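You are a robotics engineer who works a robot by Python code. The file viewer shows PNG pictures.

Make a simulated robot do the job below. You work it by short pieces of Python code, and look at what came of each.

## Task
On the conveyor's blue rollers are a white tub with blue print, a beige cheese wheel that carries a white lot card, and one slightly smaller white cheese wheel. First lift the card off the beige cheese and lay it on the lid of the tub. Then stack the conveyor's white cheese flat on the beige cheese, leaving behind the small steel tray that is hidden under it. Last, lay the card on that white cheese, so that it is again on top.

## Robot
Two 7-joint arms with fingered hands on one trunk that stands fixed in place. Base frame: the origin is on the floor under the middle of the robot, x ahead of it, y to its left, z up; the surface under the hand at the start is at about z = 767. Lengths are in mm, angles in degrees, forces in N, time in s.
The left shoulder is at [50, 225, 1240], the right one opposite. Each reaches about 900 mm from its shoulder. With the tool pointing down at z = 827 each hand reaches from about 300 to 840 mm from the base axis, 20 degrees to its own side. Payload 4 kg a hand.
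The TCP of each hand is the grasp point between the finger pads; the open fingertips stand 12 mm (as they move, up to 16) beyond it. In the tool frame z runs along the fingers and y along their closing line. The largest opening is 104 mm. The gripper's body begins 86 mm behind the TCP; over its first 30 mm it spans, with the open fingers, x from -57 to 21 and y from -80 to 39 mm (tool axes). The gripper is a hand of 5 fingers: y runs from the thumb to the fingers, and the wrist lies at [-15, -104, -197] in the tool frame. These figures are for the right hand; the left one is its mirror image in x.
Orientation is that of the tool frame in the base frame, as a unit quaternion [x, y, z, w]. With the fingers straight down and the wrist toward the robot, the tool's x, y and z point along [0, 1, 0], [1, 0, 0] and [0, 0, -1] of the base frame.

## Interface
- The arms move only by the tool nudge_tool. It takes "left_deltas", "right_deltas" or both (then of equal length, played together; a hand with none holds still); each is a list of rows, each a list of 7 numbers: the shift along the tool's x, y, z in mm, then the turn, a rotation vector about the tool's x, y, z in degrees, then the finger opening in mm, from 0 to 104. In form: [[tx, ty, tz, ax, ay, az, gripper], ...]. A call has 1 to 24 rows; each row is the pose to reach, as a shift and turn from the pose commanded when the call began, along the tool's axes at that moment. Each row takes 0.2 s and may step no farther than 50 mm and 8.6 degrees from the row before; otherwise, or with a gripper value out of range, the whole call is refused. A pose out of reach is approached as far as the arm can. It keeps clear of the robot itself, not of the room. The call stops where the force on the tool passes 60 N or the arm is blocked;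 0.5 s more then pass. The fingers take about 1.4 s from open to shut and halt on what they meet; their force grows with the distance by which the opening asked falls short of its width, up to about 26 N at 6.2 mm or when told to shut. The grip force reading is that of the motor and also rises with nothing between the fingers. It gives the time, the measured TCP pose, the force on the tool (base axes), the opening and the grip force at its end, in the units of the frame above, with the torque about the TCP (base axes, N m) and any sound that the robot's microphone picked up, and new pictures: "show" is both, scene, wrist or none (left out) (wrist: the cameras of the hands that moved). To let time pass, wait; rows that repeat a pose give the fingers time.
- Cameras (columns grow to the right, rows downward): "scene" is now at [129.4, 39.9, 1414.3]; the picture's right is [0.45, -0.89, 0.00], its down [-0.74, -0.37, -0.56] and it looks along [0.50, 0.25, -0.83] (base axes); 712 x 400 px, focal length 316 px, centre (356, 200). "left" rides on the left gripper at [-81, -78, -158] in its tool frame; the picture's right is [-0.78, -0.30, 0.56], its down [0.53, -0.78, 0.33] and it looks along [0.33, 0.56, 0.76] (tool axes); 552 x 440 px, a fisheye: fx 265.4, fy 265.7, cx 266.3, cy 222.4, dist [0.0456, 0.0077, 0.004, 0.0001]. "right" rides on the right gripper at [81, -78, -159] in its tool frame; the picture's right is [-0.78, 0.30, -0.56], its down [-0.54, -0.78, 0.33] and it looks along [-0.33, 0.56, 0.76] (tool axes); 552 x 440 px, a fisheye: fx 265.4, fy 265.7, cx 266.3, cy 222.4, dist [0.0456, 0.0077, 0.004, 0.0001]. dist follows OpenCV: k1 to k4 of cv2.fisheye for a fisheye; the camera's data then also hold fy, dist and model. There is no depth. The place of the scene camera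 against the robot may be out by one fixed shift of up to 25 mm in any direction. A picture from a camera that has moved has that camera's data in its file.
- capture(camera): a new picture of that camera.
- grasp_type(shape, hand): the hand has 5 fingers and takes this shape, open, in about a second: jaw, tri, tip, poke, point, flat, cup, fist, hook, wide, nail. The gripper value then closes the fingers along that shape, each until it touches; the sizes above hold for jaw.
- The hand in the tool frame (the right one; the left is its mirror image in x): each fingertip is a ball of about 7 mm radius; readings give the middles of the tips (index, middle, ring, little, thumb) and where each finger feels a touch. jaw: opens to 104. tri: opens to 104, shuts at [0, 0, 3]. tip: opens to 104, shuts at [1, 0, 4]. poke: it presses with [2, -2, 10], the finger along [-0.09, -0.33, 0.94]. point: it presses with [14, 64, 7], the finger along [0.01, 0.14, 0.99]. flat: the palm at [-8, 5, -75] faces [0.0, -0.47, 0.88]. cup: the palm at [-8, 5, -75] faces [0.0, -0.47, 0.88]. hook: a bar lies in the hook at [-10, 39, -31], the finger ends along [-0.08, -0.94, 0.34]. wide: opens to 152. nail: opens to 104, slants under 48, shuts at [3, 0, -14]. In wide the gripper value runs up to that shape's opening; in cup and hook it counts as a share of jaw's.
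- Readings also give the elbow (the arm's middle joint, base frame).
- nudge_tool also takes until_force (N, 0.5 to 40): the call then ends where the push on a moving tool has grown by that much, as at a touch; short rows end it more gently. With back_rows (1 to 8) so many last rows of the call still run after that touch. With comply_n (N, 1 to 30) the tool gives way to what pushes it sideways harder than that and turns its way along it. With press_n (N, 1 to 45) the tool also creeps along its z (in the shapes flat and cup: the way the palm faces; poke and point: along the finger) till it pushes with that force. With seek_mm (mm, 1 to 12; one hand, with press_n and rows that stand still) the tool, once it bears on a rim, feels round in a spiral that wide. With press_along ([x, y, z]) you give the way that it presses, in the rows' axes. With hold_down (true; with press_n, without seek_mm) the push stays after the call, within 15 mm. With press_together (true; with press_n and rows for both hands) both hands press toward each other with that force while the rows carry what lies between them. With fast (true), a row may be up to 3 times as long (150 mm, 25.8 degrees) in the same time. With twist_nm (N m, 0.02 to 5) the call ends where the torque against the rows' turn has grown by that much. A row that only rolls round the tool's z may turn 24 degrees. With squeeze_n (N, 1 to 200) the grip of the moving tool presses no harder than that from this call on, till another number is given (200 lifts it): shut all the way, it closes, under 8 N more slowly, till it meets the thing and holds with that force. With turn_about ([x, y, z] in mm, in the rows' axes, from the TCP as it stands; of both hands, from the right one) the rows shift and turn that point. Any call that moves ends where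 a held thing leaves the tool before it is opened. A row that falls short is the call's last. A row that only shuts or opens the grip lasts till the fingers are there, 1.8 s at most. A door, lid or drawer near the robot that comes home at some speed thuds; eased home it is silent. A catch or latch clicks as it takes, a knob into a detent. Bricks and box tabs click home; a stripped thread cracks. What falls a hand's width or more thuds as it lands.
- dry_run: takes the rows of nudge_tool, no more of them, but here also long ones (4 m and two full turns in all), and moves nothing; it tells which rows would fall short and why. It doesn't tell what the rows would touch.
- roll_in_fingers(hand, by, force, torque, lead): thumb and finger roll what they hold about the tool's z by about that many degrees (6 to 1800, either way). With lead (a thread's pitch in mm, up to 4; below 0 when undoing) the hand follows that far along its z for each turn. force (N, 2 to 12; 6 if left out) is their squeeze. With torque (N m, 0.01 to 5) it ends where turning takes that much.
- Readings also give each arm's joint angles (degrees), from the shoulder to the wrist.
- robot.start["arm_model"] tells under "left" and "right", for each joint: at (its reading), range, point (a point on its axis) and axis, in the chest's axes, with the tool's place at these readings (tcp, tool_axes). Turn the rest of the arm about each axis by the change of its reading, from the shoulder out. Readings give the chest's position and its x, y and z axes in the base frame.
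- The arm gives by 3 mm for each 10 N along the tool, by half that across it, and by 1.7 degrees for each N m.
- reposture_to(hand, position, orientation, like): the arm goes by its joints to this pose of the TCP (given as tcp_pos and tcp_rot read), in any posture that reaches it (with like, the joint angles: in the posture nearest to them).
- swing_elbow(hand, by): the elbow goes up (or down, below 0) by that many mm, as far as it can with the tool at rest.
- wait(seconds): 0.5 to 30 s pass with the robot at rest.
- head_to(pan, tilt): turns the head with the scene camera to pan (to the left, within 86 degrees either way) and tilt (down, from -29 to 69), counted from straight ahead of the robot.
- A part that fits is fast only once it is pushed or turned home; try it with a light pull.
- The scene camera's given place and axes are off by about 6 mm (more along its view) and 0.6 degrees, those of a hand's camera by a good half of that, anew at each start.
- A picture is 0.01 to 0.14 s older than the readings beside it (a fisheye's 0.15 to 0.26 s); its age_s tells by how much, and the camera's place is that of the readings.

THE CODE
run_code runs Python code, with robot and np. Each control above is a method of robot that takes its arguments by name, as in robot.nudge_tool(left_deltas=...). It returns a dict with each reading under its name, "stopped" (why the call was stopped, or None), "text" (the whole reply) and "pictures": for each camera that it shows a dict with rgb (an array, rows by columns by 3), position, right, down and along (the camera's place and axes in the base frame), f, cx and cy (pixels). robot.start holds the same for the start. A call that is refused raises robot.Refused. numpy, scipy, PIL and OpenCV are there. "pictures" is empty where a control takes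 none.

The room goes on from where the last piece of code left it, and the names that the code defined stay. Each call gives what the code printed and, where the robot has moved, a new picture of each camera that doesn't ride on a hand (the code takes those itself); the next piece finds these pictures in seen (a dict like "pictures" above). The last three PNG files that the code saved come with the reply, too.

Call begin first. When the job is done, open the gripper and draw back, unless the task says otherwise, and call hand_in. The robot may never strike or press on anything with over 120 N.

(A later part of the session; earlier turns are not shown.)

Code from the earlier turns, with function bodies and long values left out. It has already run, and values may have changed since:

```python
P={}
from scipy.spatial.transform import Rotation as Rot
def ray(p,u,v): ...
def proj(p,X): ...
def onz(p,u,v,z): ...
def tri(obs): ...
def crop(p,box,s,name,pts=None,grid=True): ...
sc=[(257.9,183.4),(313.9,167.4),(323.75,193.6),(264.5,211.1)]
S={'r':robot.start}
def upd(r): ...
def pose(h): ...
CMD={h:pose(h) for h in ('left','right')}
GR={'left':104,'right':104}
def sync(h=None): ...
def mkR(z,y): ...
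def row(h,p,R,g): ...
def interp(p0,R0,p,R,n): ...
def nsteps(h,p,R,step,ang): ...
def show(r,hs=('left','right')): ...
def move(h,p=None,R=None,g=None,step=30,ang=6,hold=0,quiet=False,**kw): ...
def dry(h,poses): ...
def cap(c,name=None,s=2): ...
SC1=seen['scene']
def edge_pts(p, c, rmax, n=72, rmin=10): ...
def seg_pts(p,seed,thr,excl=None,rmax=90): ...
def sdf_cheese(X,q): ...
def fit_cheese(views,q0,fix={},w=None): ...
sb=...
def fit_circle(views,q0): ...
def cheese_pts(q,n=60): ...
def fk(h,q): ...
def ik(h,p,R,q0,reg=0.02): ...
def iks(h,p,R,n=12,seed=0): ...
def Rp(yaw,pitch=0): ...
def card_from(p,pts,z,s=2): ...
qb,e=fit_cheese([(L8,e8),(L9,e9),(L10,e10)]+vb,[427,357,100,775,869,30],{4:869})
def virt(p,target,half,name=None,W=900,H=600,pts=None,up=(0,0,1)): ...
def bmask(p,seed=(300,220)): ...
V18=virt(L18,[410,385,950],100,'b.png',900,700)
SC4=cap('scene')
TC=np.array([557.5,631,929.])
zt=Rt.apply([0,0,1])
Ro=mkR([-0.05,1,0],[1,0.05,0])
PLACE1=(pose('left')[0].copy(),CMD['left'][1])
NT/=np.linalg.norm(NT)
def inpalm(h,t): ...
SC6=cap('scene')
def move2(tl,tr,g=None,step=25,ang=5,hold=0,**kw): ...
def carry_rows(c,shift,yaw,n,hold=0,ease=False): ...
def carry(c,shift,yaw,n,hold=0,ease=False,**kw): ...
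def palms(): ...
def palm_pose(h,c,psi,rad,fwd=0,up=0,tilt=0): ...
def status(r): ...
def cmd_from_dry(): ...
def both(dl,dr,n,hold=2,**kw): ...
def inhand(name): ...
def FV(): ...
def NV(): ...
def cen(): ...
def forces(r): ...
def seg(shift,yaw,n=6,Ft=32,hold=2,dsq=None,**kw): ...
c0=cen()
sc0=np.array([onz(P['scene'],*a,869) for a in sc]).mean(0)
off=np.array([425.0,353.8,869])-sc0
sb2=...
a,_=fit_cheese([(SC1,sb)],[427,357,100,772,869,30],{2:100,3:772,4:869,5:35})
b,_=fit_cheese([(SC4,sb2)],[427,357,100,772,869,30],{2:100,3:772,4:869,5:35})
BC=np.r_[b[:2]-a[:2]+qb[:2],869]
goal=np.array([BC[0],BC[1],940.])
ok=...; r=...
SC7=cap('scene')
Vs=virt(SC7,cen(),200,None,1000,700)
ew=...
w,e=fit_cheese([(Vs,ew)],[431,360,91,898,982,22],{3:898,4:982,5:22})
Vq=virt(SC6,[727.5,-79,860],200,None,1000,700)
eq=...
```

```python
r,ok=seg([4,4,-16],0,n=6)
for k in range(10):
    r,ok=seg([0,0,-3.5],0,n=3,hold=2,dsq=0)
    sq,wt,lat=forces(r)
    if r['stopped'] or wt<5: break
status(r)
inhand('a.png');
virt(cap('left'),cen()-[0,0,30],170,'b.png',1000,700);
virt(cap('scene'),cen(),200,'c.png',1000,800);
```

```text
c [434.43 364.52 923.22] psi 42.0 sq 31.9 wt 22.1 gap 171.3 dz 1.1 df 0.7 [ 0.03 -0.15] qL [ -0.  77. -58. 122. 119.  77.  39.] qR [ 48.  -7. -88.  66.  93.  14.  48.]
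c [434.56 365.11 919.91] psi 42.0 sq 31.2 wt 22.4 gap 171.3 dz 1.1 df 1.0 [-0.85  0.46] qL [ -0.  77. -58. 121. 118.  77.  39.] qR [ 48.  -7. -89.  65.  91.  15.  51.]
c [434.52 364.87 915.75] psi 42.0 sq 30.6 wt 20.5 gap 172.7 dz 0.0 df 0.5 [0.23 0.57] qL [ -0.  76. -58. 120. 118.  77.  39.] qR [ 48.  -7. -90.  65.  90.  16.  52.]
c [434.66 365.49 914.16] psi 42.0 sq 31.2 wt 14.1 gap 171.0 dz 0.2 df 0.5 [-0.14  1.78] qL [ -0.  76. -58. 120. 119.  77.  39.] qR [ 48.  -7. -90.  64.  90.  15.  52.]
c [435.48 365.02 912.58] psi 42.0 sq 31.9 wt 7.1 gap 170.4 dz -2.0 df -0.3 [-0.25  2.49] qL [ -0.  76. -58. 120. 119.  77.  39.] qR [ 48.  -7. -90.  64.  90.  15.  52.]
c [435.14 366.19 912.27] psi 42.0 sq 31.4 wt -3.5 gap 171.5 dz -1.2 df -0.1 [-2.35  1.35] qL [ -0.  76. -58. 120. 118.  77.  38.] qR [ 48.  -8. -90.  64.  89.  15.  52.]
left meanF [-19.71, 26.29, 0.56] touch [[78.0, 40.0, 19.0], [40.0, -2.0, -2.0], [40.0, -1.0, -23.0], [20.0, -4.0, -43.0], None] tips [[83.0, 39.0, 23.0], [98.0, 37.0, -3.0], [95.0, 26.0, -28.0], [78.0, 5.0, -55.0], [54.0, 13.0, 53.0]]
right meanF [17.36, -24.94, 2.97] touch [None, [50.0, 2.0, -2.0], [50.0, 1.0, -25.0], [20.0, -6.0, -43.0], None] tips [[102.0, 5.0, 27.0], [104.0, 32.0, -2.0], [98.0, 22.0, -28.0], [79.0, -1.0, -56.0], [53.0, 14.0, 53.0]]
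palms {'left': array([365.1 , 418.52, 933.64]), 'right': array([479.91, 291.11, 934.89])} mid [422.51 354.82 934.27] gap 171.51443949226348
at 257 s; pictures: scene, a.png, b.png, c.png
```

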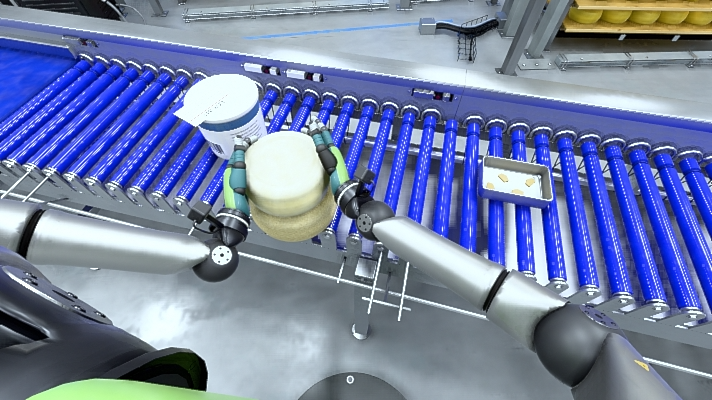

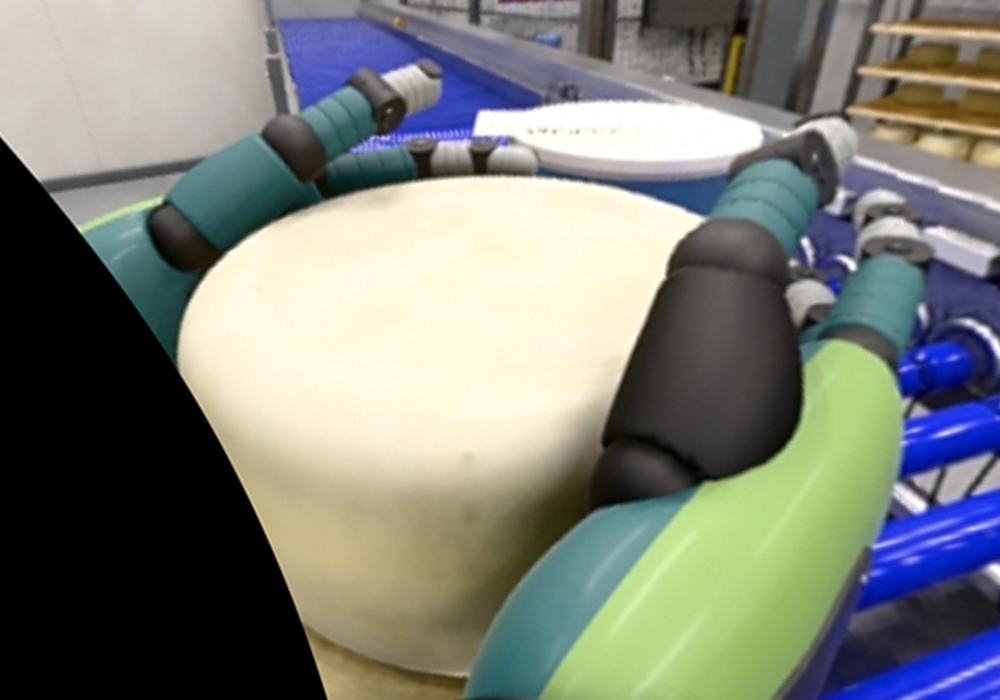

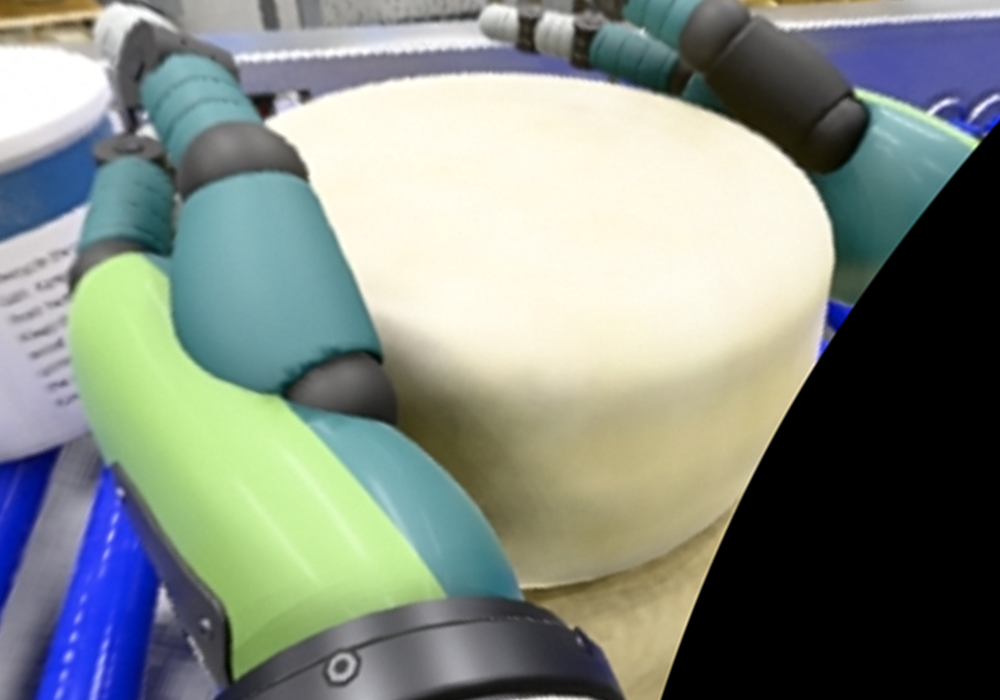

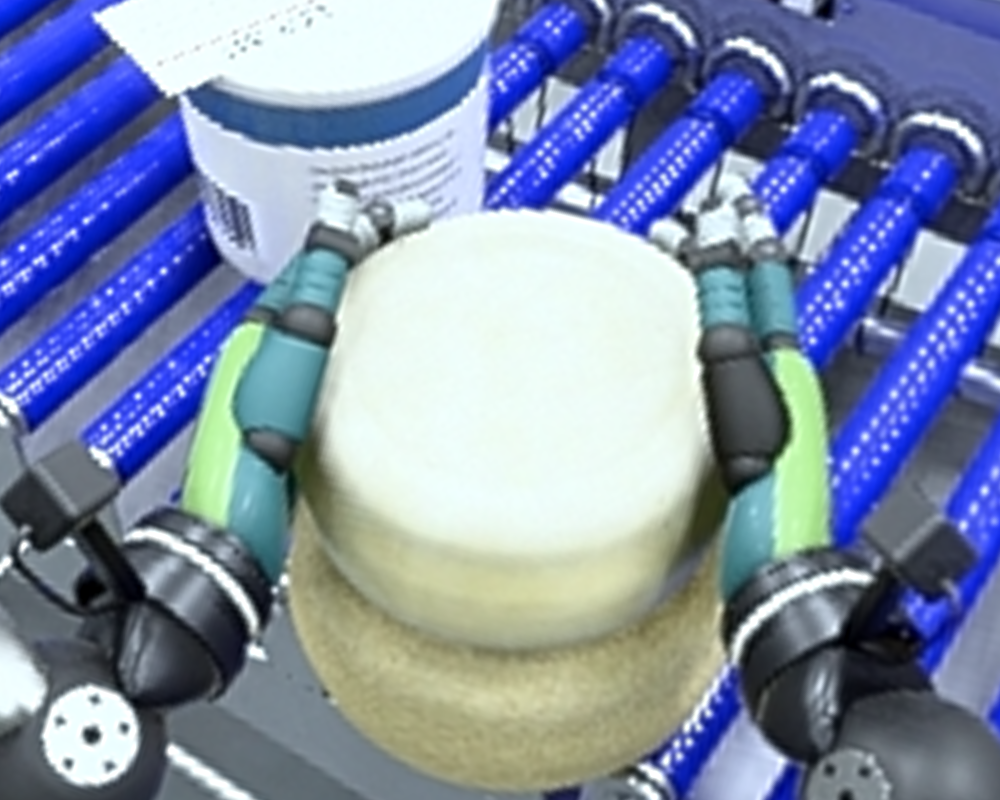

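```python
cmd_from_dry()
GR['left']=GR['right']=104
r=both(np.zeros(3),np.zeros(3),1,hold=4)
nv=NV()
dl=pose('left')[0]-CMD['left'][0];dr=pose('right')[0]-CMD['right'][0];print(dl,dr)
r=both(dl+6*nv,dr-6*nv,14)
r=both(22*nv,-22*nv,6)
virt(cap('left'),[433,361,890],170,'b.png',1000,700);
virt(cap('right'),[433,361,890],170,'a.png',1000,700);
virt(cap('scene'),[433,361,890],200,'c.png',1000,800);
```

```text
left cmd [442.6  376.6  944.15] +- [0.37 0.23 0.5 ] meas [434.1 388.8 942. ]
right cmd [443.67 377.07 945.02] +- [0.64 0.38 0.42] meas [458.3 363.1 942.9]
t 258.7 stopped: None
left pos [433.3, 386.8, 941.5] y [ 0.34  0.94 -0.  ] z [ 0.94 -0.34  0.  ] F [-20.1, 21.6, 1.8] M [0.55, 0.61, -0.49] open 57.8 gf 0.0 q [-0.5, 75.6, -58.5, 119.6, 118.0, 76.2, 38.4] elb [58.2, 558.7, 1133.6]
right pos [458.3, 362.8, 942.6] y [ 0.97  0.24 -0.  ] z [-0.24  0.97 -0.  ] F [21.0, -23.3, 2.1] M [-0.93, -0.71, 0.52] open 58.1 gf 0.1 q [49.2, -7.7, -90.9, 63.2, 87.5, 15.7, 54.6] elb [309.2, -157.5, 1014.8]
left_touch [None, None, None, [54.2, 38.9, -59.1], None]
right_touch [None, None, None, [-50.2, 25.9, -68.1], None]
left meanF [-21.01, 23.74, 1.63] touch [None, None, None, [37.0, -2.0, -46.0], None] tips [[105.0, -3.0, 28.0], [116.0, -5.0, -2.0], [106.0, -4.0, -30.0], [80.0, -3.0, -58.0], [49.0, 19.0, 62.0]]
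right meanF [19.29, -23.96, 2.44] touch [None, None, None, [22.0, -4.0, -42.0], None] tips [[105.0, -4.0, 27.0], [116.0, 0.0, -2.0], [106.0, -3.0, -29.0], [79.0, -1.0, -56.0], [50.0, 19.0, 63.0]]
palms {'left': array([364.58, 417.18, 933.24]), 'right': array([480.8 , 291.04, 934.96])} mid [422.69 354.11 934.1 ] gap 171.5246345845892
[-9.3  10.2  -2.65] [ 14.63 -14.27  -2.42]
t 262.1 stopped: None
left pos [429.6, 391.2, 941.8] y [ 0.34  0.94 -0.02] z [ 0.94 -0.34  0.03] F [0.5, 0.0, 0.9] M [-0.02, 0.0, 0.01] open 56.9 gf 0.1 q [-1.5, 75.8, -58.4, 118.9, 116.6, 77.2, 41.4] elb [57.6, 558.4, 1135.8]
right pos [462.7, 358.0, 943.4] y [ 0.97  0.24 -0.02] z [-0.24  0.97  0.03] F [1.3, -0.9, 0.1] M [-0.08, -0.06, 0.05] open 58.1 gf 0.1 q [50.3, -7.4, -93.0, 62.5, 83.8, 18.0, 62.4] elb [311.3, -157.9, 1021.4]
right_touch [None, None, None, [-51.5, 25.9, -67.3], None]
left meanF [0.28, 0.68, 0.38] touch None tips [[105.0, -3.0, 28.0], [116.0, -5.0, -2.0], [106.0, -4.0, -30.0], [81.0, -3.0, -56.0], [49.0, 19.0, 62.0]]
right meanF [-0.08, -0.32, 0.32] touch [None, None, None, [22.0, -3.0, -44.0], None] tips [[105.0, -4.0, 27.0], [116.0, -1.0, -2.0], [106.0, -3.0, -29.0], [79.0, -1.0, -56.0], [50.0, 19.0, 63.0]]
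palms {'left': array([361.  , 421.14, 931.23]), 'right': array([485.28, 286.62, 932.97])} mid [423.14 353.88 932.1 ] gap 183.15070835545606
t 263.8 stopped: None
left pos [413.9, 406.8, 942.4] y [ 0.34  0.94 -0.02] z [ 0.94 -0.34  0.03] F [0.9, 0.6, -0.2] M [0.0, 0.01, 0.04] open 56.9 gf 0.0 q [-3.7, 78.8, -59.0, 118.8, 115.4, 78.7, 45.4] elb [54.6, 562.4, 1156.0]
right pos [476.7, 341.3, 942.2] y [ 0.97  0.24 -0.02] z [-0.24  0.97  0.03] F [0.8, -0.4, 1.5] M [0.03, -0.01, -0.02] open 58.1 gf 0.0 q [51.6, -5.3, -93.2, 62.8, 79.2, 18.1, 68.4] elb [321.4, -169.4, 1024.7]
left meanF [-0.01, 0.16, -0.15] touch None tips [[105.0, -3.0, 28.0], [116.0, -5.0, -2.0], [106.0, -4.0, -30.0], [81.0, -3.0, -56.0], [49.0, 19.0, 62.0]]
right meanF [-0.35, -0.22, 0.35] touch None tips [[105.0, -4.0, 27.0], [116.0, -1.0, -2.0], [106.0, -3.0, -29.0], [80.0, -3.0, -57.0], [50.0, 19.0, 63.0]]
palms {'left': array([345.3 , 436.74, 931.83]), 'right': array([499.28, 269.92, 931.77])} mid [422.29 353.33 931.8 ] gap 227.02154664328043
at 264 s; pictures: scene, b.png, a.png, c.png
```

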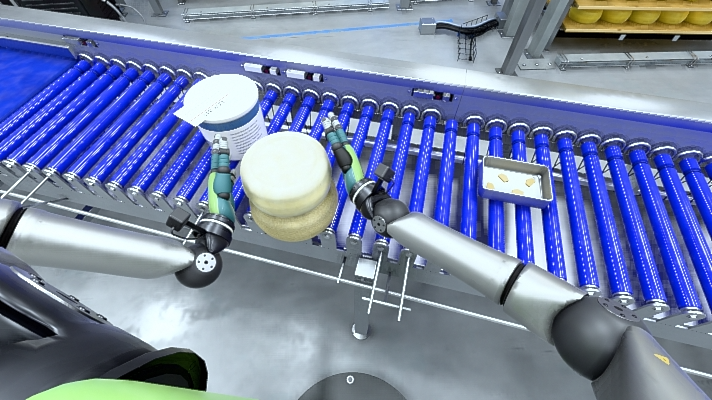

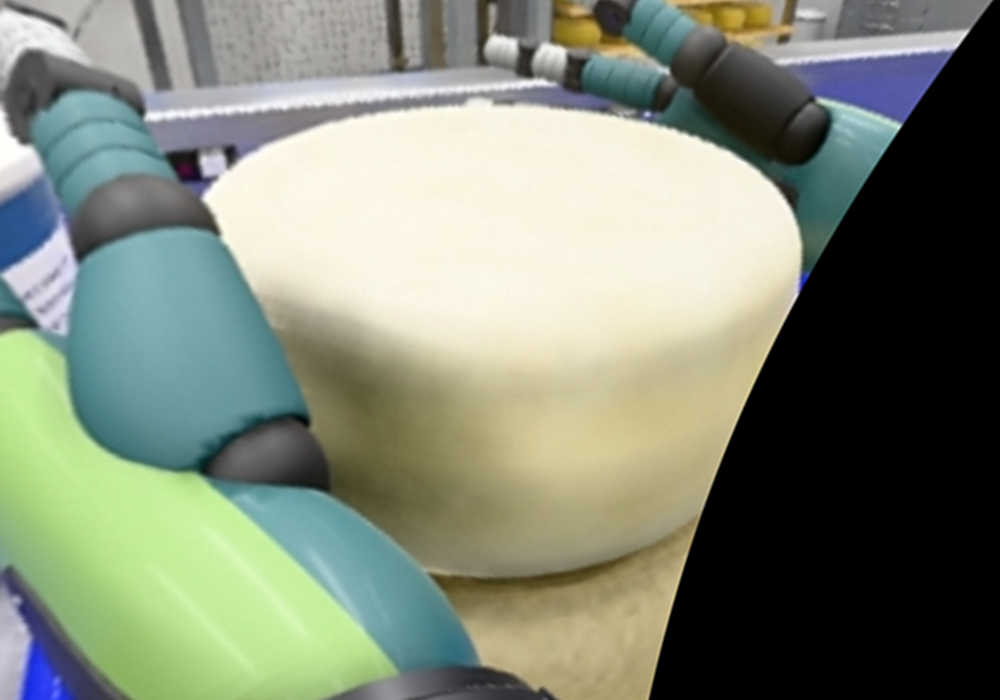

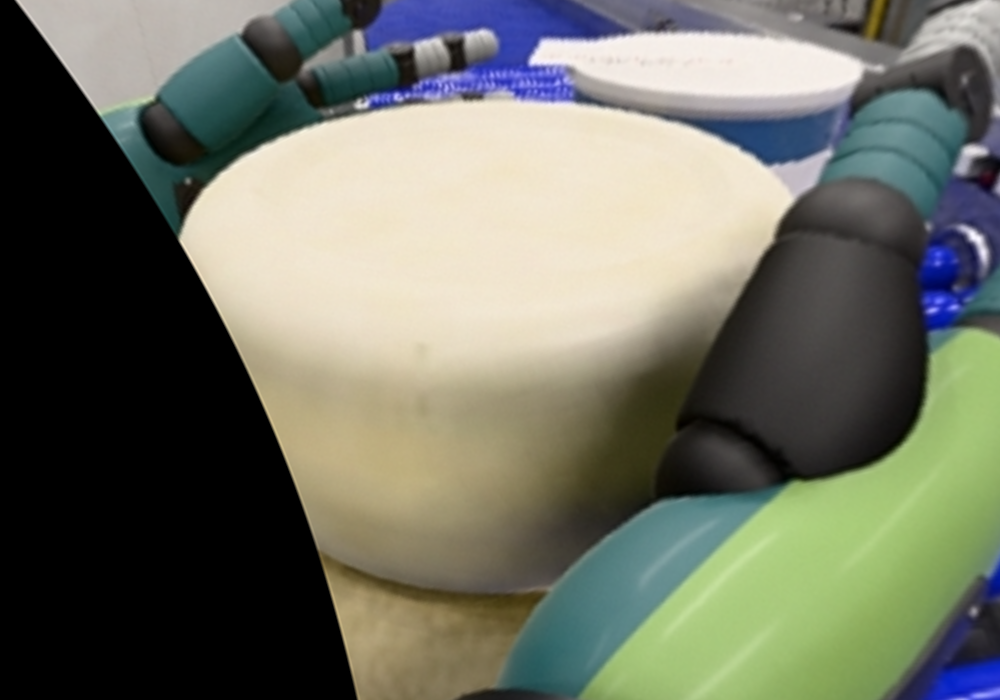

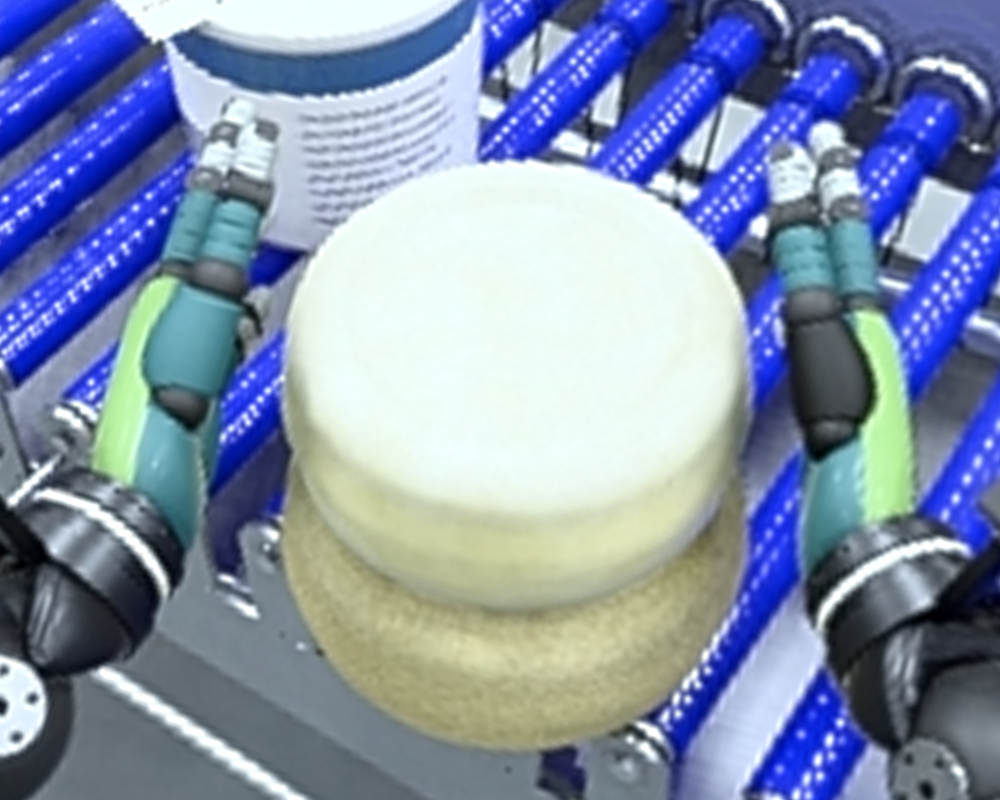

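```python
sync()
nv=NV()
r=move2((CMD['left'][0]+[0,0,125]+10*nv,CMD['left'][1]),(CMD['right'][0]+[0,0,125]-10*nv,CMD['right'][1]),step=15)
r=move('right',[470,200,1075],step=25,quiet=True)
r=upd(robot.grasp_type(shape='jaw',hand='right'));GR['right']=104
r=upd(robot.grasp_type(shape='tri',hand='left'));GR['left']=104
r=move('left',[350,560,1090],g=24,step=25)
p1=np.array([340,590,1070.])
q,e=ik('left',p1,Rp(-5,5),np.array([-26,40,47,100,77,-62,139.]));print(q,e)
print(dry('left',[(p1,Rp(-5,5)),(PLACE1[0]-40*zt,Rp(-5,5)),(PLACE1[0],Rp(-5,5))])['text'])
```

```text
t 266.0 stopped: None
left pos [406.6, 415.3, 1066.9] y [ 0.34  0.94 -0.02] z [ 0.94 -0.34  0.03] F [-0.1, 0.2, 0.0] M [-0.01, -0.03, -0.01] open 56.9 gf 0.1 q [-1.8, 101.0, -56.5, 137.6, 127.1, 81.9, 47.6] elb [60.6, 572.9, 1287.8]
right pos [483.5, 332.2, 1067.7] y [ 0.97  0.24 -0.02] z [-0.24  0.97  0.03] F [0.4, 0.1, 0.3] M [-0.01, 0.0, -0.01] open 58.1 gf 0.1 q [66.5, -0.1, -94.3, 80.6, 130.8, 18.4, 29.5] elb [368.2, -207.2, 1098.6]
t 271.4 stopped: None
left pos [353.1, 559.7, 1090.4] y [ 0.34  0.94 -0.02] z [ 0.94 -0.34  0.03] F [-0.2, 0.3, -0.6] M [0.01, 0.0, -0.01] open 24.3 gf 0.2 q [0.0, 118.8, -74.5, 123.5, 115.8, 80.3, 82.7] elb [53.7, 538.3, 1392.6]
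[-35.95  38.32  69.67 118.29  81.22 -79.27 154.74] 0.00460210166033473
every row is in reach
left fingertips at the last pose, as now bent (base frame): [[455.0, 651.0, 913.0], [453.0, 633.0, 913.0], [395.0, 622.0, 944.0], [388.0, 610.0, 945.0], [455.0, 642.0, 949.0]]
at 271 s; pictures: scene
```

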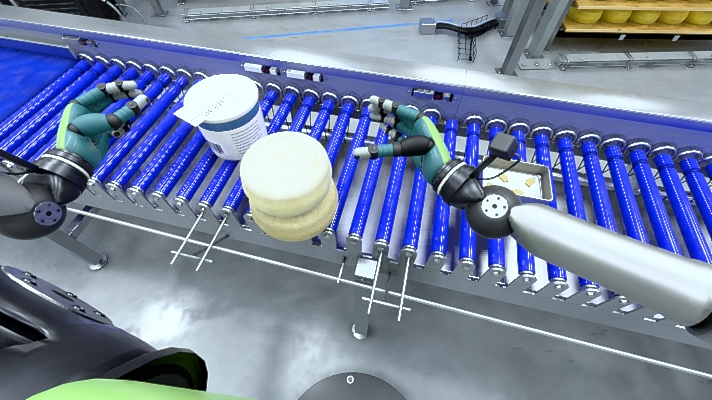

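```python
p1=np.array([340,600,1080.])
qa=np.array(S['r']['left_joint angles'])
for seed in ([-26,40,47,100,77,-62,139.],[-26,40,47,100,-103,62,-41.]):
    q,e=ik('left',p1,Rp(-10,0),np.array(seed));print(q,e)
    for s in np.linspace(0,1,7):
        a,b,pts=fk('left',qa+(q-qa)*s);print('  ',a.round(0),'wrist',pts[5].round(0))
```

```text
[-34.54  38.42  70.95 112.98  88.19 -78.8  145.27] 0.0037797011868080186
   [ 352.  560. 1090.] wrist [ 132.  529. 1070.]
   [ 450.  438. 1039.] wrist [ 230.  475. 1042.]
   [ 507.  343. 1051.] wrist [ 302.  432. 1055.]
   [ 534.  318. 1091.] wrist [ 340.  430. 1096.]
   [ 530.  372. 1122.] wrist [ 334.  477. 1141.]
   [ 474.  482. 1118.] wrist [ 269.  554. 1171.]
   [ 340.  600. 1080.] wrist [ 143.  619. 1184.]
[-34.54  38.43  70.98 112.97 -91.81  78.81 -34.73] 0.003782298516813407
   [ 352.  560. 1090.] wrist [ 132.  529. 1070.]
   [ 398.  360. 1134.] wrist [ 230.  475. 1042.]
   [ 349.  251. 1177.] wrist [ 302.  432. 1055.]
   [ 318.  219. 1167.] wrist [ 340.  430. 1096.]
   [ 352.  255. 1130.] wrist [ 334.  477. 1141.]
   [ 399.  386. 1100.] wrist [ 269.  553. 1172.]
   [ 340.  600. 1080.] wrist [ 143.  619. 1184.]
at 271 s; pictures: none, as the robot has not moved
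```

```python
for by in (-150,-150,-100):
    r=upd(robot.swing_elbow(hand='left',by=by));show(r,('left',))
sync('left')
qa=np.array(S['r']['left_joint angles'])
for seed in ([-26,40,47,100,77,-62,139.],[-26,40,47,100,-103,62,-41.]):
    q,e=ik('left',p1,Rp(-10,0),np.array(seed));print(q,e)
    for s in np.linspace(0,1,7):
        a,b,pts=fk('left',qa+(q-qa)*s);print('  ',a.round(0),'wrist',pts[5].round(0))
```

```text
t 274.1 stopped: None
left pos [353.1, 559.8, 1090.5] y [ 0.34  0.94 -0.02] z [ 0.94 -0.34  0.04] F [0.0, 0.7, -0.4] M [-0.02, 0.01, 0.01] open 24.7 gf 0.1 q [86.6, 127.6, -122.6, 123.5, 102.3, 35.4, 64.9] elb [-148.4, 513.0, 1244.5]
t 275.5 stopped: None
left pos [353.2, 559.5, 1090.5] y [ 0.34  0.94 -0.02] z [ 0.94 -0.34  0.04] F [0.0, 0.3, -1.0] M [-0.01, 0.02, 0.02] open 24.7 gf 0.0 q [119.2, 144.7, -128.0, 123.6, 112.2, 5.8, 39.4] elb [-184.9, 439.0, 1094.3]
t 276.4 stopped: None
left pos [353.1, 559.7, 1090.4] y [ 0.34  0.94 -0.02] z [ 0.94 -0.34  0.04] F [0.2, -1.5, -0.4] M [-0.02, 0.01, -0.03] open 24.7 gf 0.0 q [122.0, 146.6, -127.7, 123.5, 133.7, 3.0, 16.4] elb [-185.0, 426.7, 1079.9]
[-34.54  38.42  70.95 112.98  88.19 -78.8  145.27] 0.0037797011868080186
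   [ 352.  561. 1090.] wrist [ 132.  529. 1070.]
   [ 394.  532. 1211.] wrist [ 174.  570. 1228.]
   [ 467.  407. 1254.] wrist [ 279.  512. 1316.]
   [ 501.  294. 1256.] wrist [ 352.  443. 1332.]
   [ 512.  284. 1249.] wrist [ 368.  445. 1306.]
   [ 493.  407. 1190.] wrist [ 312.  528. 1242.]
   [ 340.  600. 1080.] wrist [ 143.  619. 1184.]
[-34.54  38.43  70.98 112.97 -91.81  78.81 -34.73] 0.003782298516813407
   [ 352.  561. 1090.] wrist [ 132.  529. 1070.]
   [ 394.  581. 1266.] wrist [ 174.  570. 1228.]
   [ 469.  411. 1378.] wrist [ 279.  512. 1316.]
   [ 460.  255. 1388.] wrist [ 352.  443. 1332.]
   [ 442.  238. 1346.] wrist [ 368.  445. 1306.]
   [ 458.  358. 1240.] wrist [ 312.  528. 1242.]
   [ 340.  600. 1080.] wrist [ 143.  619. 1184.]
at 276 s; pictures: scene
```

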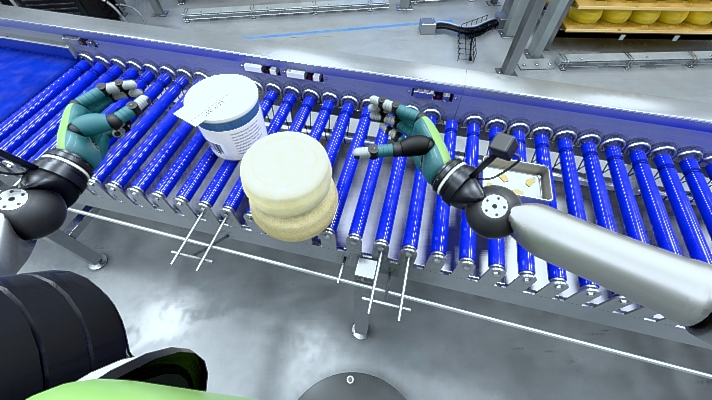

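```python
r=move('right',[480,0,1050],step=30,quiet=True)
p1=np.array([340,600,1100.])
q,e=ik('left',p1,Rp(-10,0),np.array([-26,40,47,100,77,-62,139.]));print(q,e)
try:
    r=upd(robot.reposture_to(hand='left',position=p1.tolist(),orientation=Rp(-10,0).as_quat().tolist(),like=q.tolist()))
    sync('left');show(r,('left',))
except robot.Refused as ex: print('refused',ex)
```

```text
[-33.99  40.14  72.93 113.45  88.83 -80.93 147.49] 0.004171796481396914
t 284.7 stopped: None
left pos [340.3, 600.7, 1100.4] y [ 0.  0. -1.] z [ 0.99 -0.17 -0.  ] F [1.2, 0.0, -0.5] M [-0.02, -0.02, -0.01] open 24.7 gf 0.0 q [-40.7, 41.7, 73.6, 113.5, 92.0, -75.3, 147.6] elb [-105.5, 470.0, 1046.1]
at 285 s; pictures: scene
```

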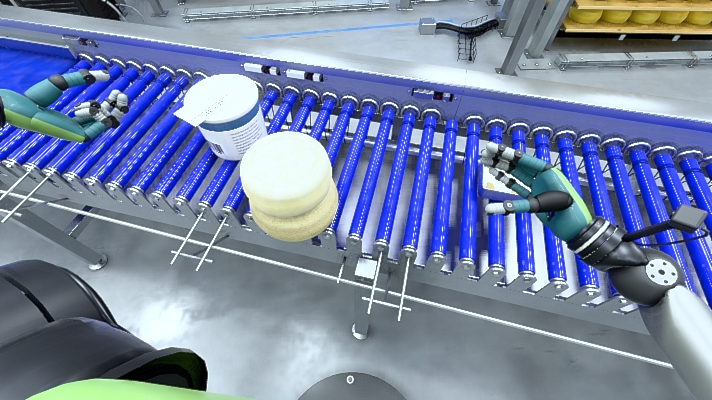

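```python
r=move('right',[450,380,1050],Ro,step=25)
Rt=Rp(-5,0)
r=move('left',PLACE1[0]-55*zt+[0,0,40],Rt,step=20,quiet=True)
r=move('left',PLACE1[0]-25*zt,Rt,g=20,step=8)
R16=cap('right');V16=virt(R16,[470,638,932],80,'a.png',1100,600)
L26=cap('left');V26=virt(L26,TC+[-70,0,0],100,'b.png',900,700);
```

```text
t 288.4 stopped: None
right pos [449.0, 380.8, 1051.8] y [1.   0.05 0.  ] z [-0.05  1.    0.  ] F [-0.4, -0.2, -0.2] M [0.02, -0.01, 0.0] open 101.9 gf 0.1 q [60.2, -9.2, -94.5, 80.2, 144.8, 35.9, 7.4] elb [344.6, -153.1, 1068.8]
t 292.1 stopped: None
left pos [427.2, 641.7, 931.4] y [-0. -0. -1.] z [ 1.   -0.09  0.  ] F [0.0, -0.2, -0.1] M [0.02, -0.05, 0.02] open 20.1 gf 0.0 q [-26.5, 42.0, 44.2, 92.2, 82.5, -55.0, 136.0] elb [-47.8, 469.4, 1010.1]
at 292 s; pictures: scene, a.png, b.png
```

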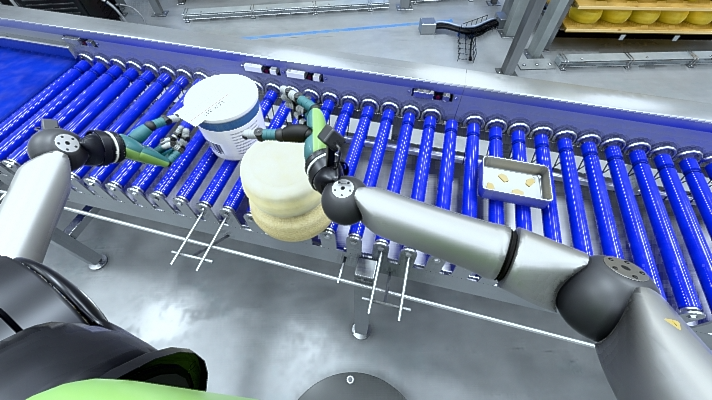

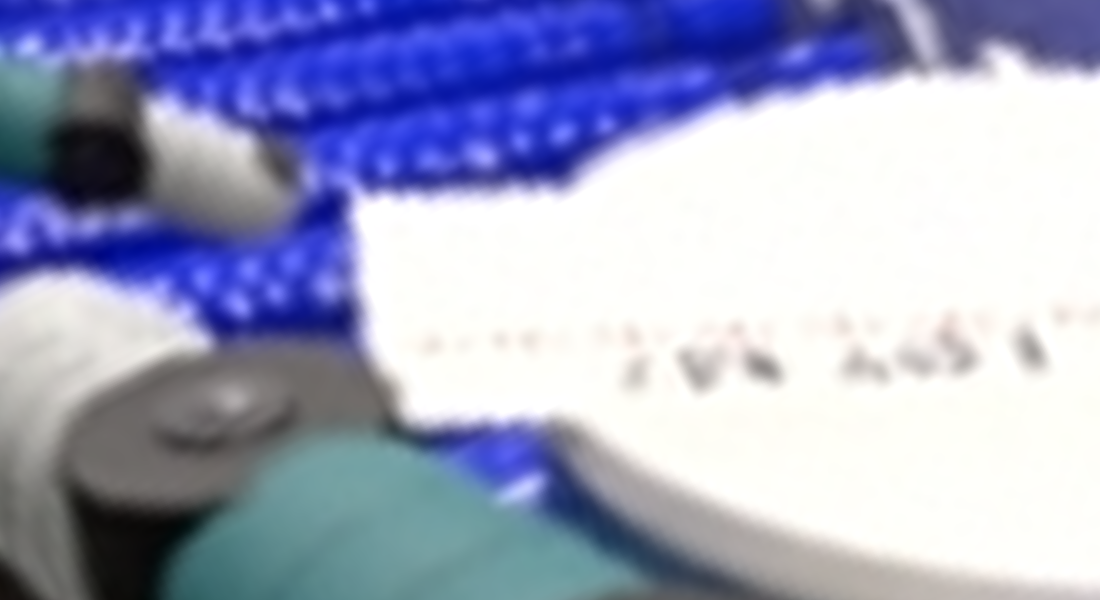

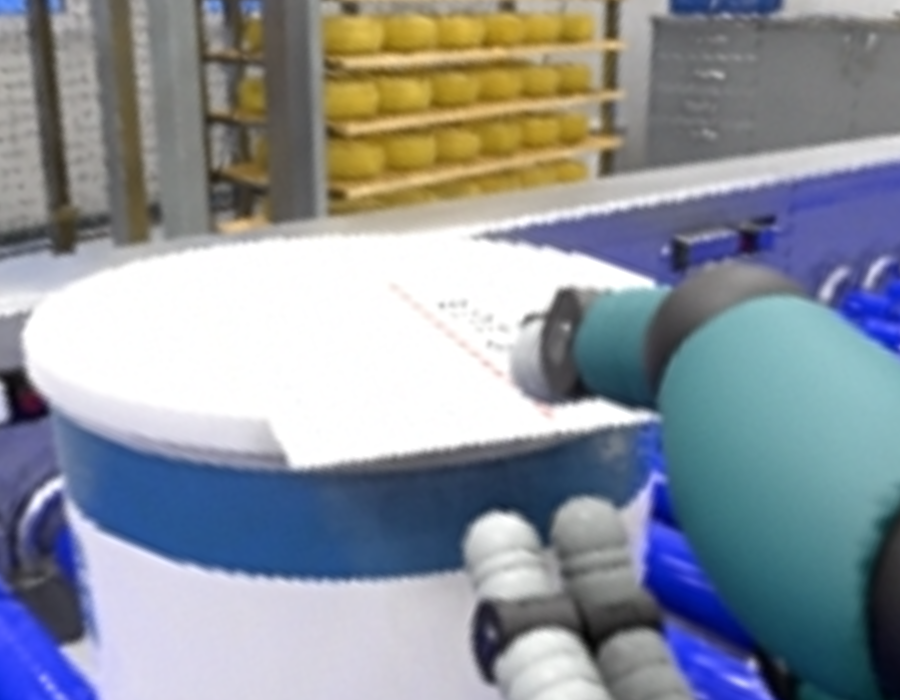

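```python
r=move('right',g=5,hold=2,quiet=True)
r=move('left',PLACE1[0]+0.5*zt+[0,0,-0.7],Rt,g=16,step=2,until_force=2.5)
R16=cap('right');V16=virt(R16,[470,638,932],80,'a.png',1100,600)
L26=cap('left');V26=virt(L26,TC+[-70,0,0],100,'b.png',900,700);
```

```text
t 297.4 stopped: None
left pos [450.7, 639.7, 930.5] y [-0. -0. -1.] z [ 1.   -0.09 -0.  ] F [0.3, 0.1, -0.1] M [0.0, 0.05, 0.01] open 16.1 gf 0.2 q [-22.8, 43.7, 40.3, 90.4, 80.7, -53.9, 138.0] elb [-28.9, 476.4, 1006.2]
at 297 s; pictures: scene, a.png, b.png
```

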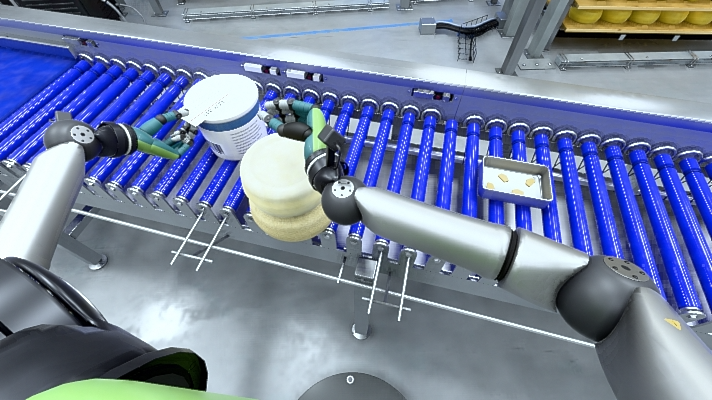

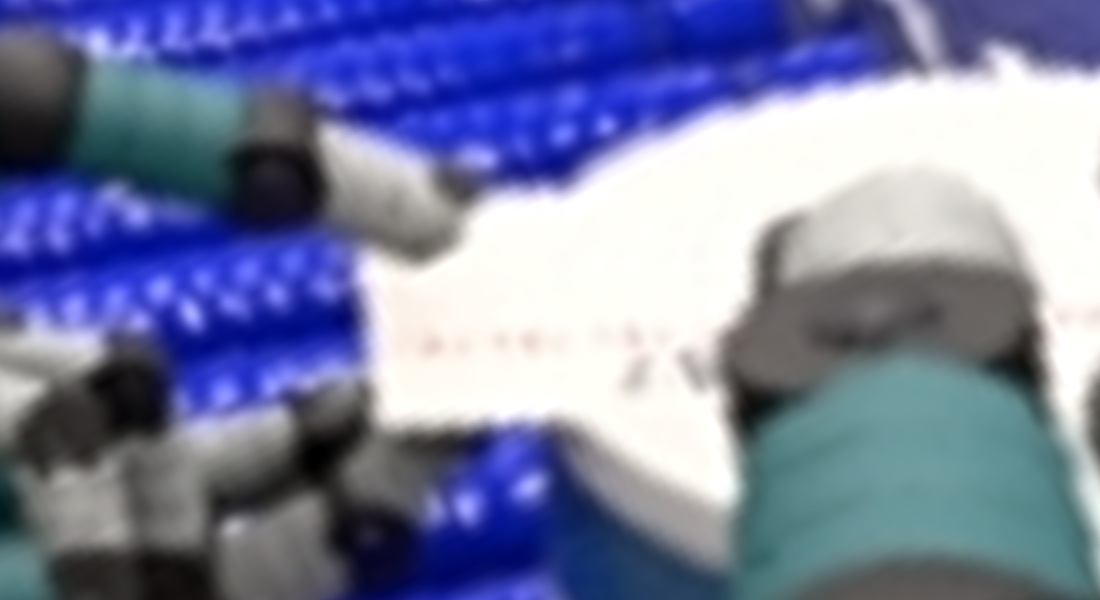

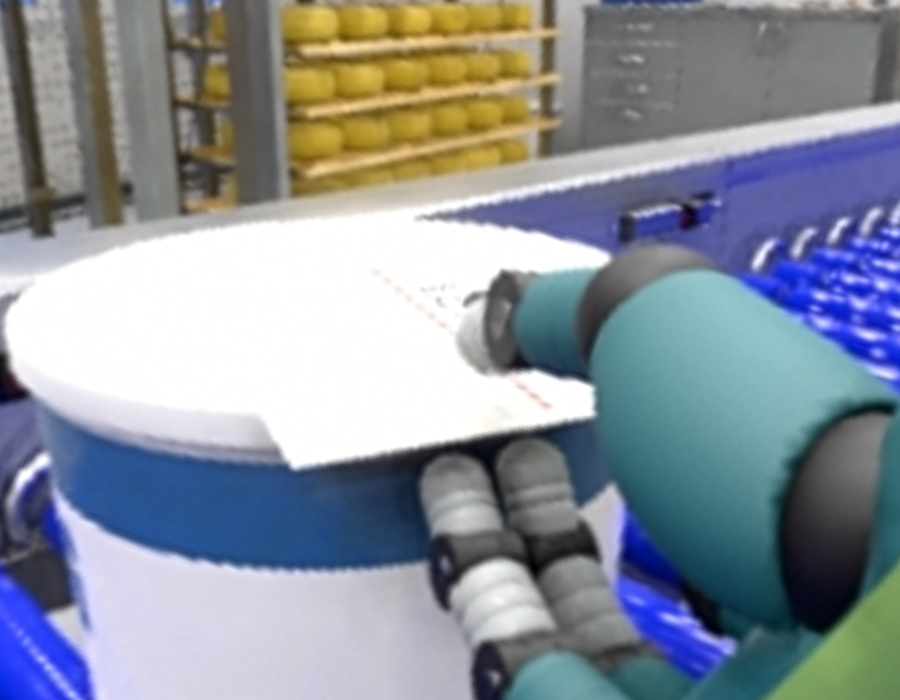

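```python
p,R=CMD['left']
r=move('left',p+2*zt+[0,1,1],step=0.8,until_force=2.5,quiet=True)
r=move('left',g=0,hold=4,squeeze_n=7)
print(r['left_fingertips'])
t=r.get('left_touch')
if t and t[4] and (t[0] or t[1]):
    p,R=CMD['left']
    r=move('left',p+[0,0,12],step=3)
R16=cap('right');V16=virt(R16,[490,638,942],100,'a.png',1100,600)
L26=cap('left');V26=virt(L26,TC+[-70,0,10],100,'b.png',900,700);
```

```text
t 300.1 stopped: None
left pos [453.4, 639.1, 931.6] y [-0. -0. -1.] z [ 1.  -0.1 -0. ] F [0.0, 0.8, -1.0] M [-0.04, 0.0, 0.01] open 0.0 gf 7.1 q [-22.5, 44.0, 40.1, 90.2, 80.7, -54.0, 138.1] elb [-28.3, 477.4, 1009.7]
left_touch [[-9.0, 0.6, 3.5], [8.5, 1.3, 4.2], None, None, [-0.4, 0.4, 2.4]]
[[-8.5, 6.4, 3.0], [9.4, 6.9, 4.3], [24.4, -7.2, -64.1], [35.8, -8.4, -69.4], [0.1, -5.6, 3.1]]
t 301.3 stopped: None
left pos [454.1, 640.0, 943.5] y [-0. -0. -1.] z [ 1.   -0.09 -0.  ] F [0.3, 0.7, -0.1] M [-0.02, 0.0, -0.03] open 0.0 gf 7.5 q [-22.9, 44.7, 41.1, 91.4, 80.5, -54.8, 139.6] elb [-28.2, 478.1, 1014.2]
left_touch [[-8.9, 1.4, 3.5], [8.9, 1.2, 3.9], None, None, [0.2, -0.4, 2.7]]
at 301 s; pictures: scene, a.png, b.png
```

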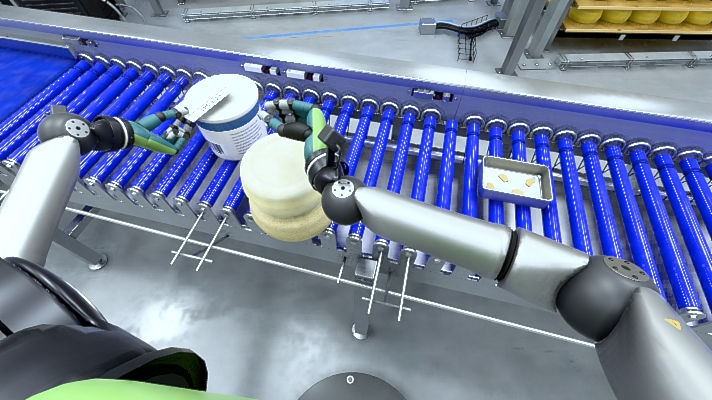

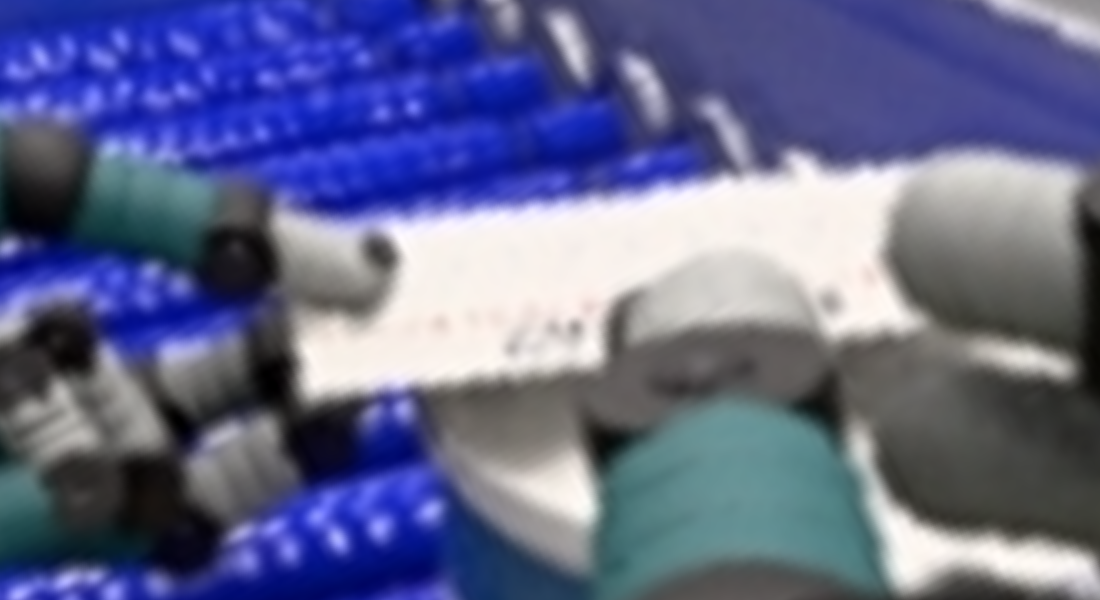

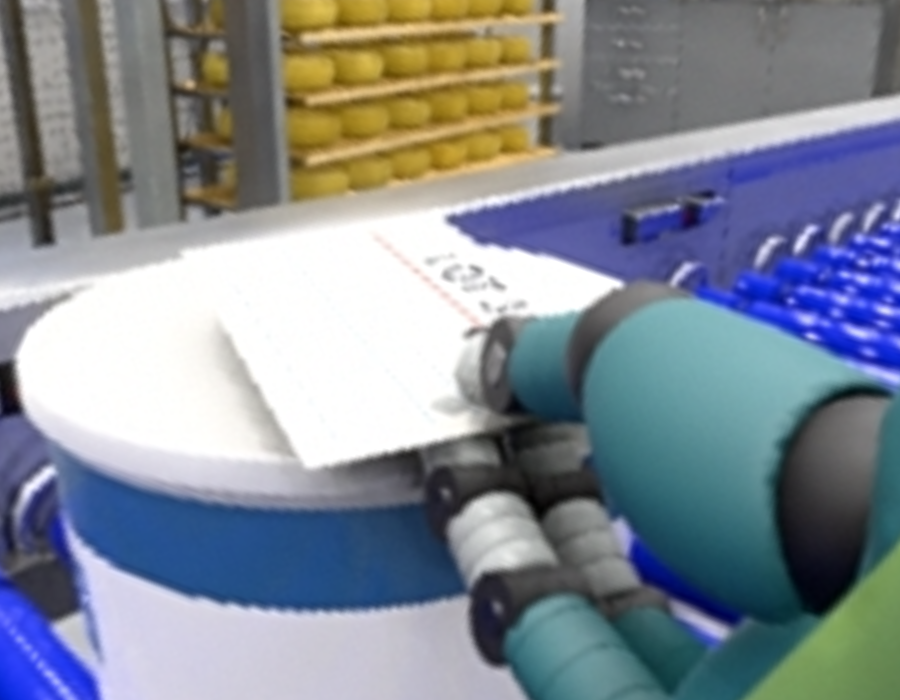

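```python
r=move('right',[330,150,1050],Ro,step=25,quiet=True)
r=move('right',[262,235,900],Ro,g=104,step=20)
p,R=CMD['left']
r=move('left',p+[-3,0,70],step=10,quiet=True)
WT=np.array([433,361,953.])
Rs=Rp(-40,0);zs=Rs.apply([0,0,1])
pa=np.array([400,520,1015.]);pb=WT-110*zs+[0,0,55]
d=dry('left',[(pa,Rp(-25)),(pb,Rs),(WT-100*zs,Rp(-40,5))]);print(d['text'])
if 'every row' in d['text']:
    r=move('left',pa,Rp(-25),step=15,ang=3,quiet=True)
    r=move('left',pb,Rs,step=15,ang=3)
R17=cap('right');V17=virt(R17,[410,385,935],150,'a.png',1100,800)
L27=cap('left');V27=virt(L27,WT,130,'b.png',900,700);
```

```text
t 306.3 stopped: None
right pos [262.1, 237.5, 901.4] y [1.   0.05 0.  ] z [-0.05  1.    0.  ] F [0.2, -0.3, -0.2] M [0.04, -0.01, 0.01] open 102.4 gf 0.0 q [34.2, 12.5, -107.0, 102.9, 111.5, 49.0, 11.4] elb [241.2, -282.8, 949.5]
left_touch [[-8.6, 1.3, 3.7], [9.4, 0.6, 4.6], None, None, [0.0, 0.3, 2.6]]
every row is in reach
left fingertips at the last pose, as now bent (base frame): [[363.0, 428.0, 947.0], [352.0, 415.0, 947.0], [289.0, 447.0, 964.0], [278.0, 441.0, 965.0], [358.0, 422.0, 958.0]]
t 312.4 stopped: None
left pos [346.9, 431.4, 1007.2] y [-0. -0. -1.] z [ 0.77 -0.64  0.  ] F [-0.3, 0.0, -0.4] M [0.0, 0.01, -0.01] open 0.0 gf 7.0 q [-38.9, 35.8, 53.5, 120.6, 98.0, -76.6, 125.8] elb [-112.1, 443.4, 1019.0]
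left_touch [[-7.9, 0.6, 2.5], [9.4, 1.3, 3.1], None, None, [-0.4, 0.0, 3.4]]
at 312 s; pictures: scene, a.png, b.png
```

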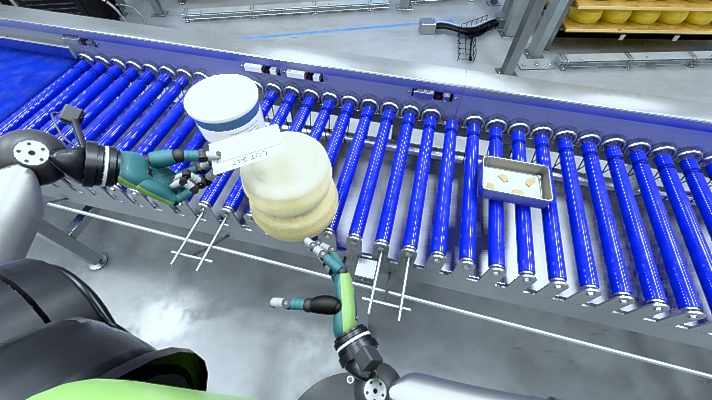

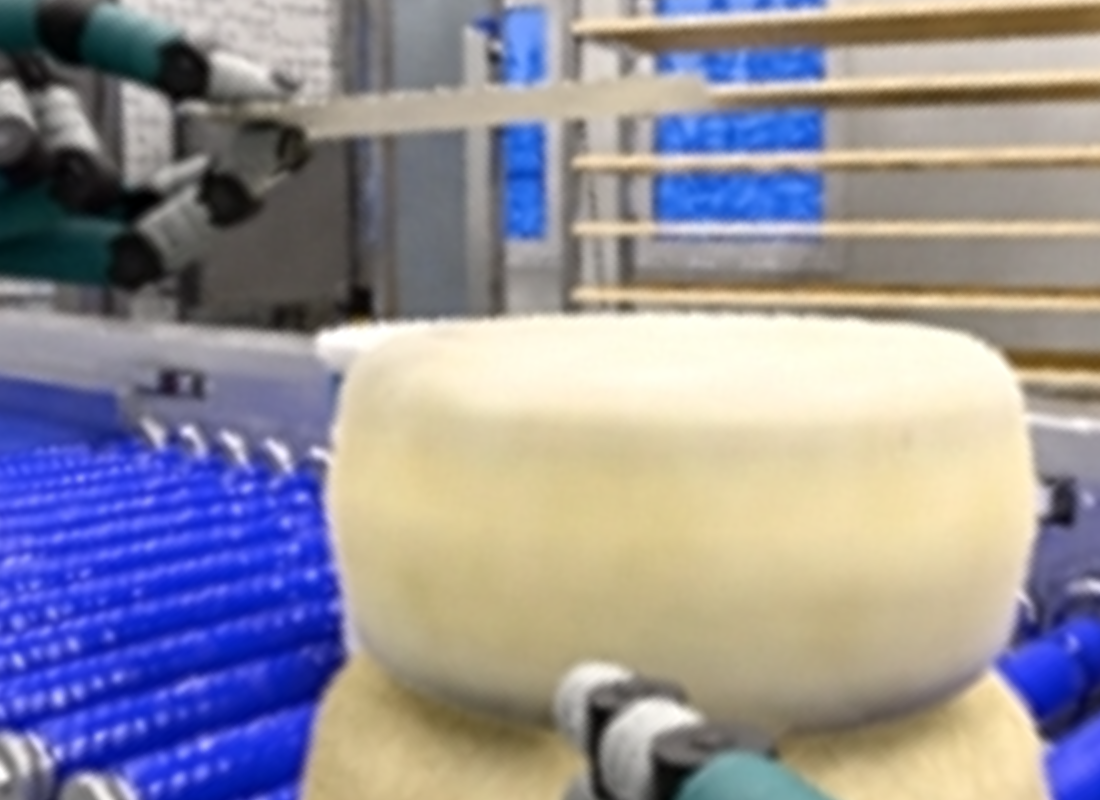

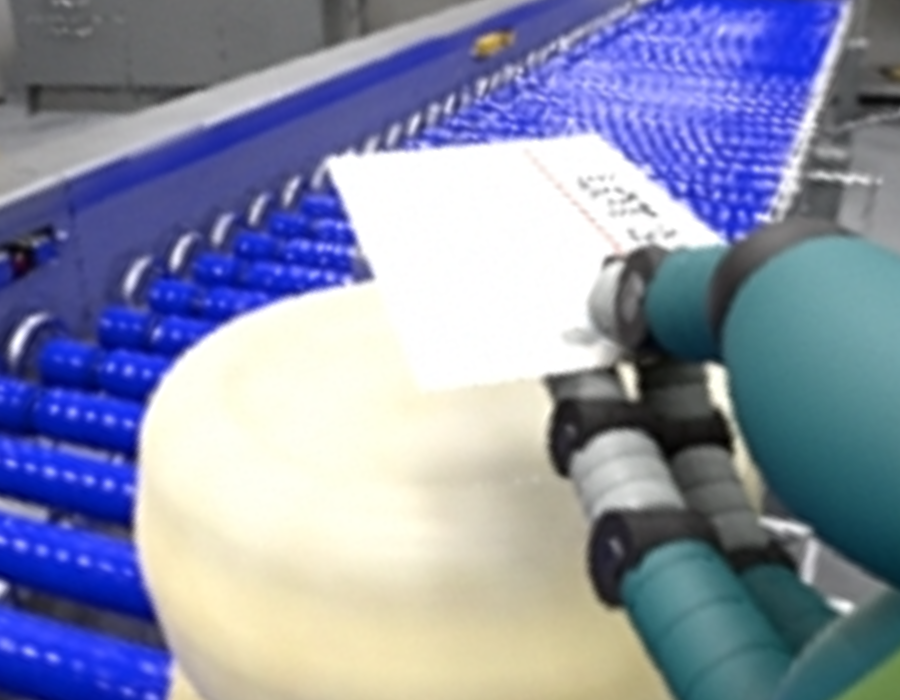

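```python
r=move('left',np.r_[(WT-104*zs)[:2],968],Rp(-40,4),step=6,ang=1.5,until_force=2.5,quiet=True)
r=move('left',np.r_[(WT-103*zs)[:2],956],Rp(-40,4),step=1.5,until_force=2)
R17=cap('right');V17=virt(R17,[395,395,950],100,'a.png',1100,600)
L27=cap('left');V27=virt(L27,WT-40*zs,110,'b.png',900,700);
```

```text
t 316.5 stopped: None
left pos [352.1, 427.8, 956.6] y [-0.05  0.04 -1.  ] z [ 0.76 -0.64 -0.07] F [0.3, -0.3, 0.3] M [0.0, 0.02, 0.0] open 0.0 gf 7.5 q [-38.6, 35.5, 46.8, 118.1, 91.8, -73.6, 123.5] elb [-112.4, 441.4, 1017.3]
left_touch [[-9.0, 0.8, 3.4], [8.1, 1.4, 2.9], None, None, [0.1, 0.0, 2.7]]
at 317 s; pictures: scene, a.png, b.png
```

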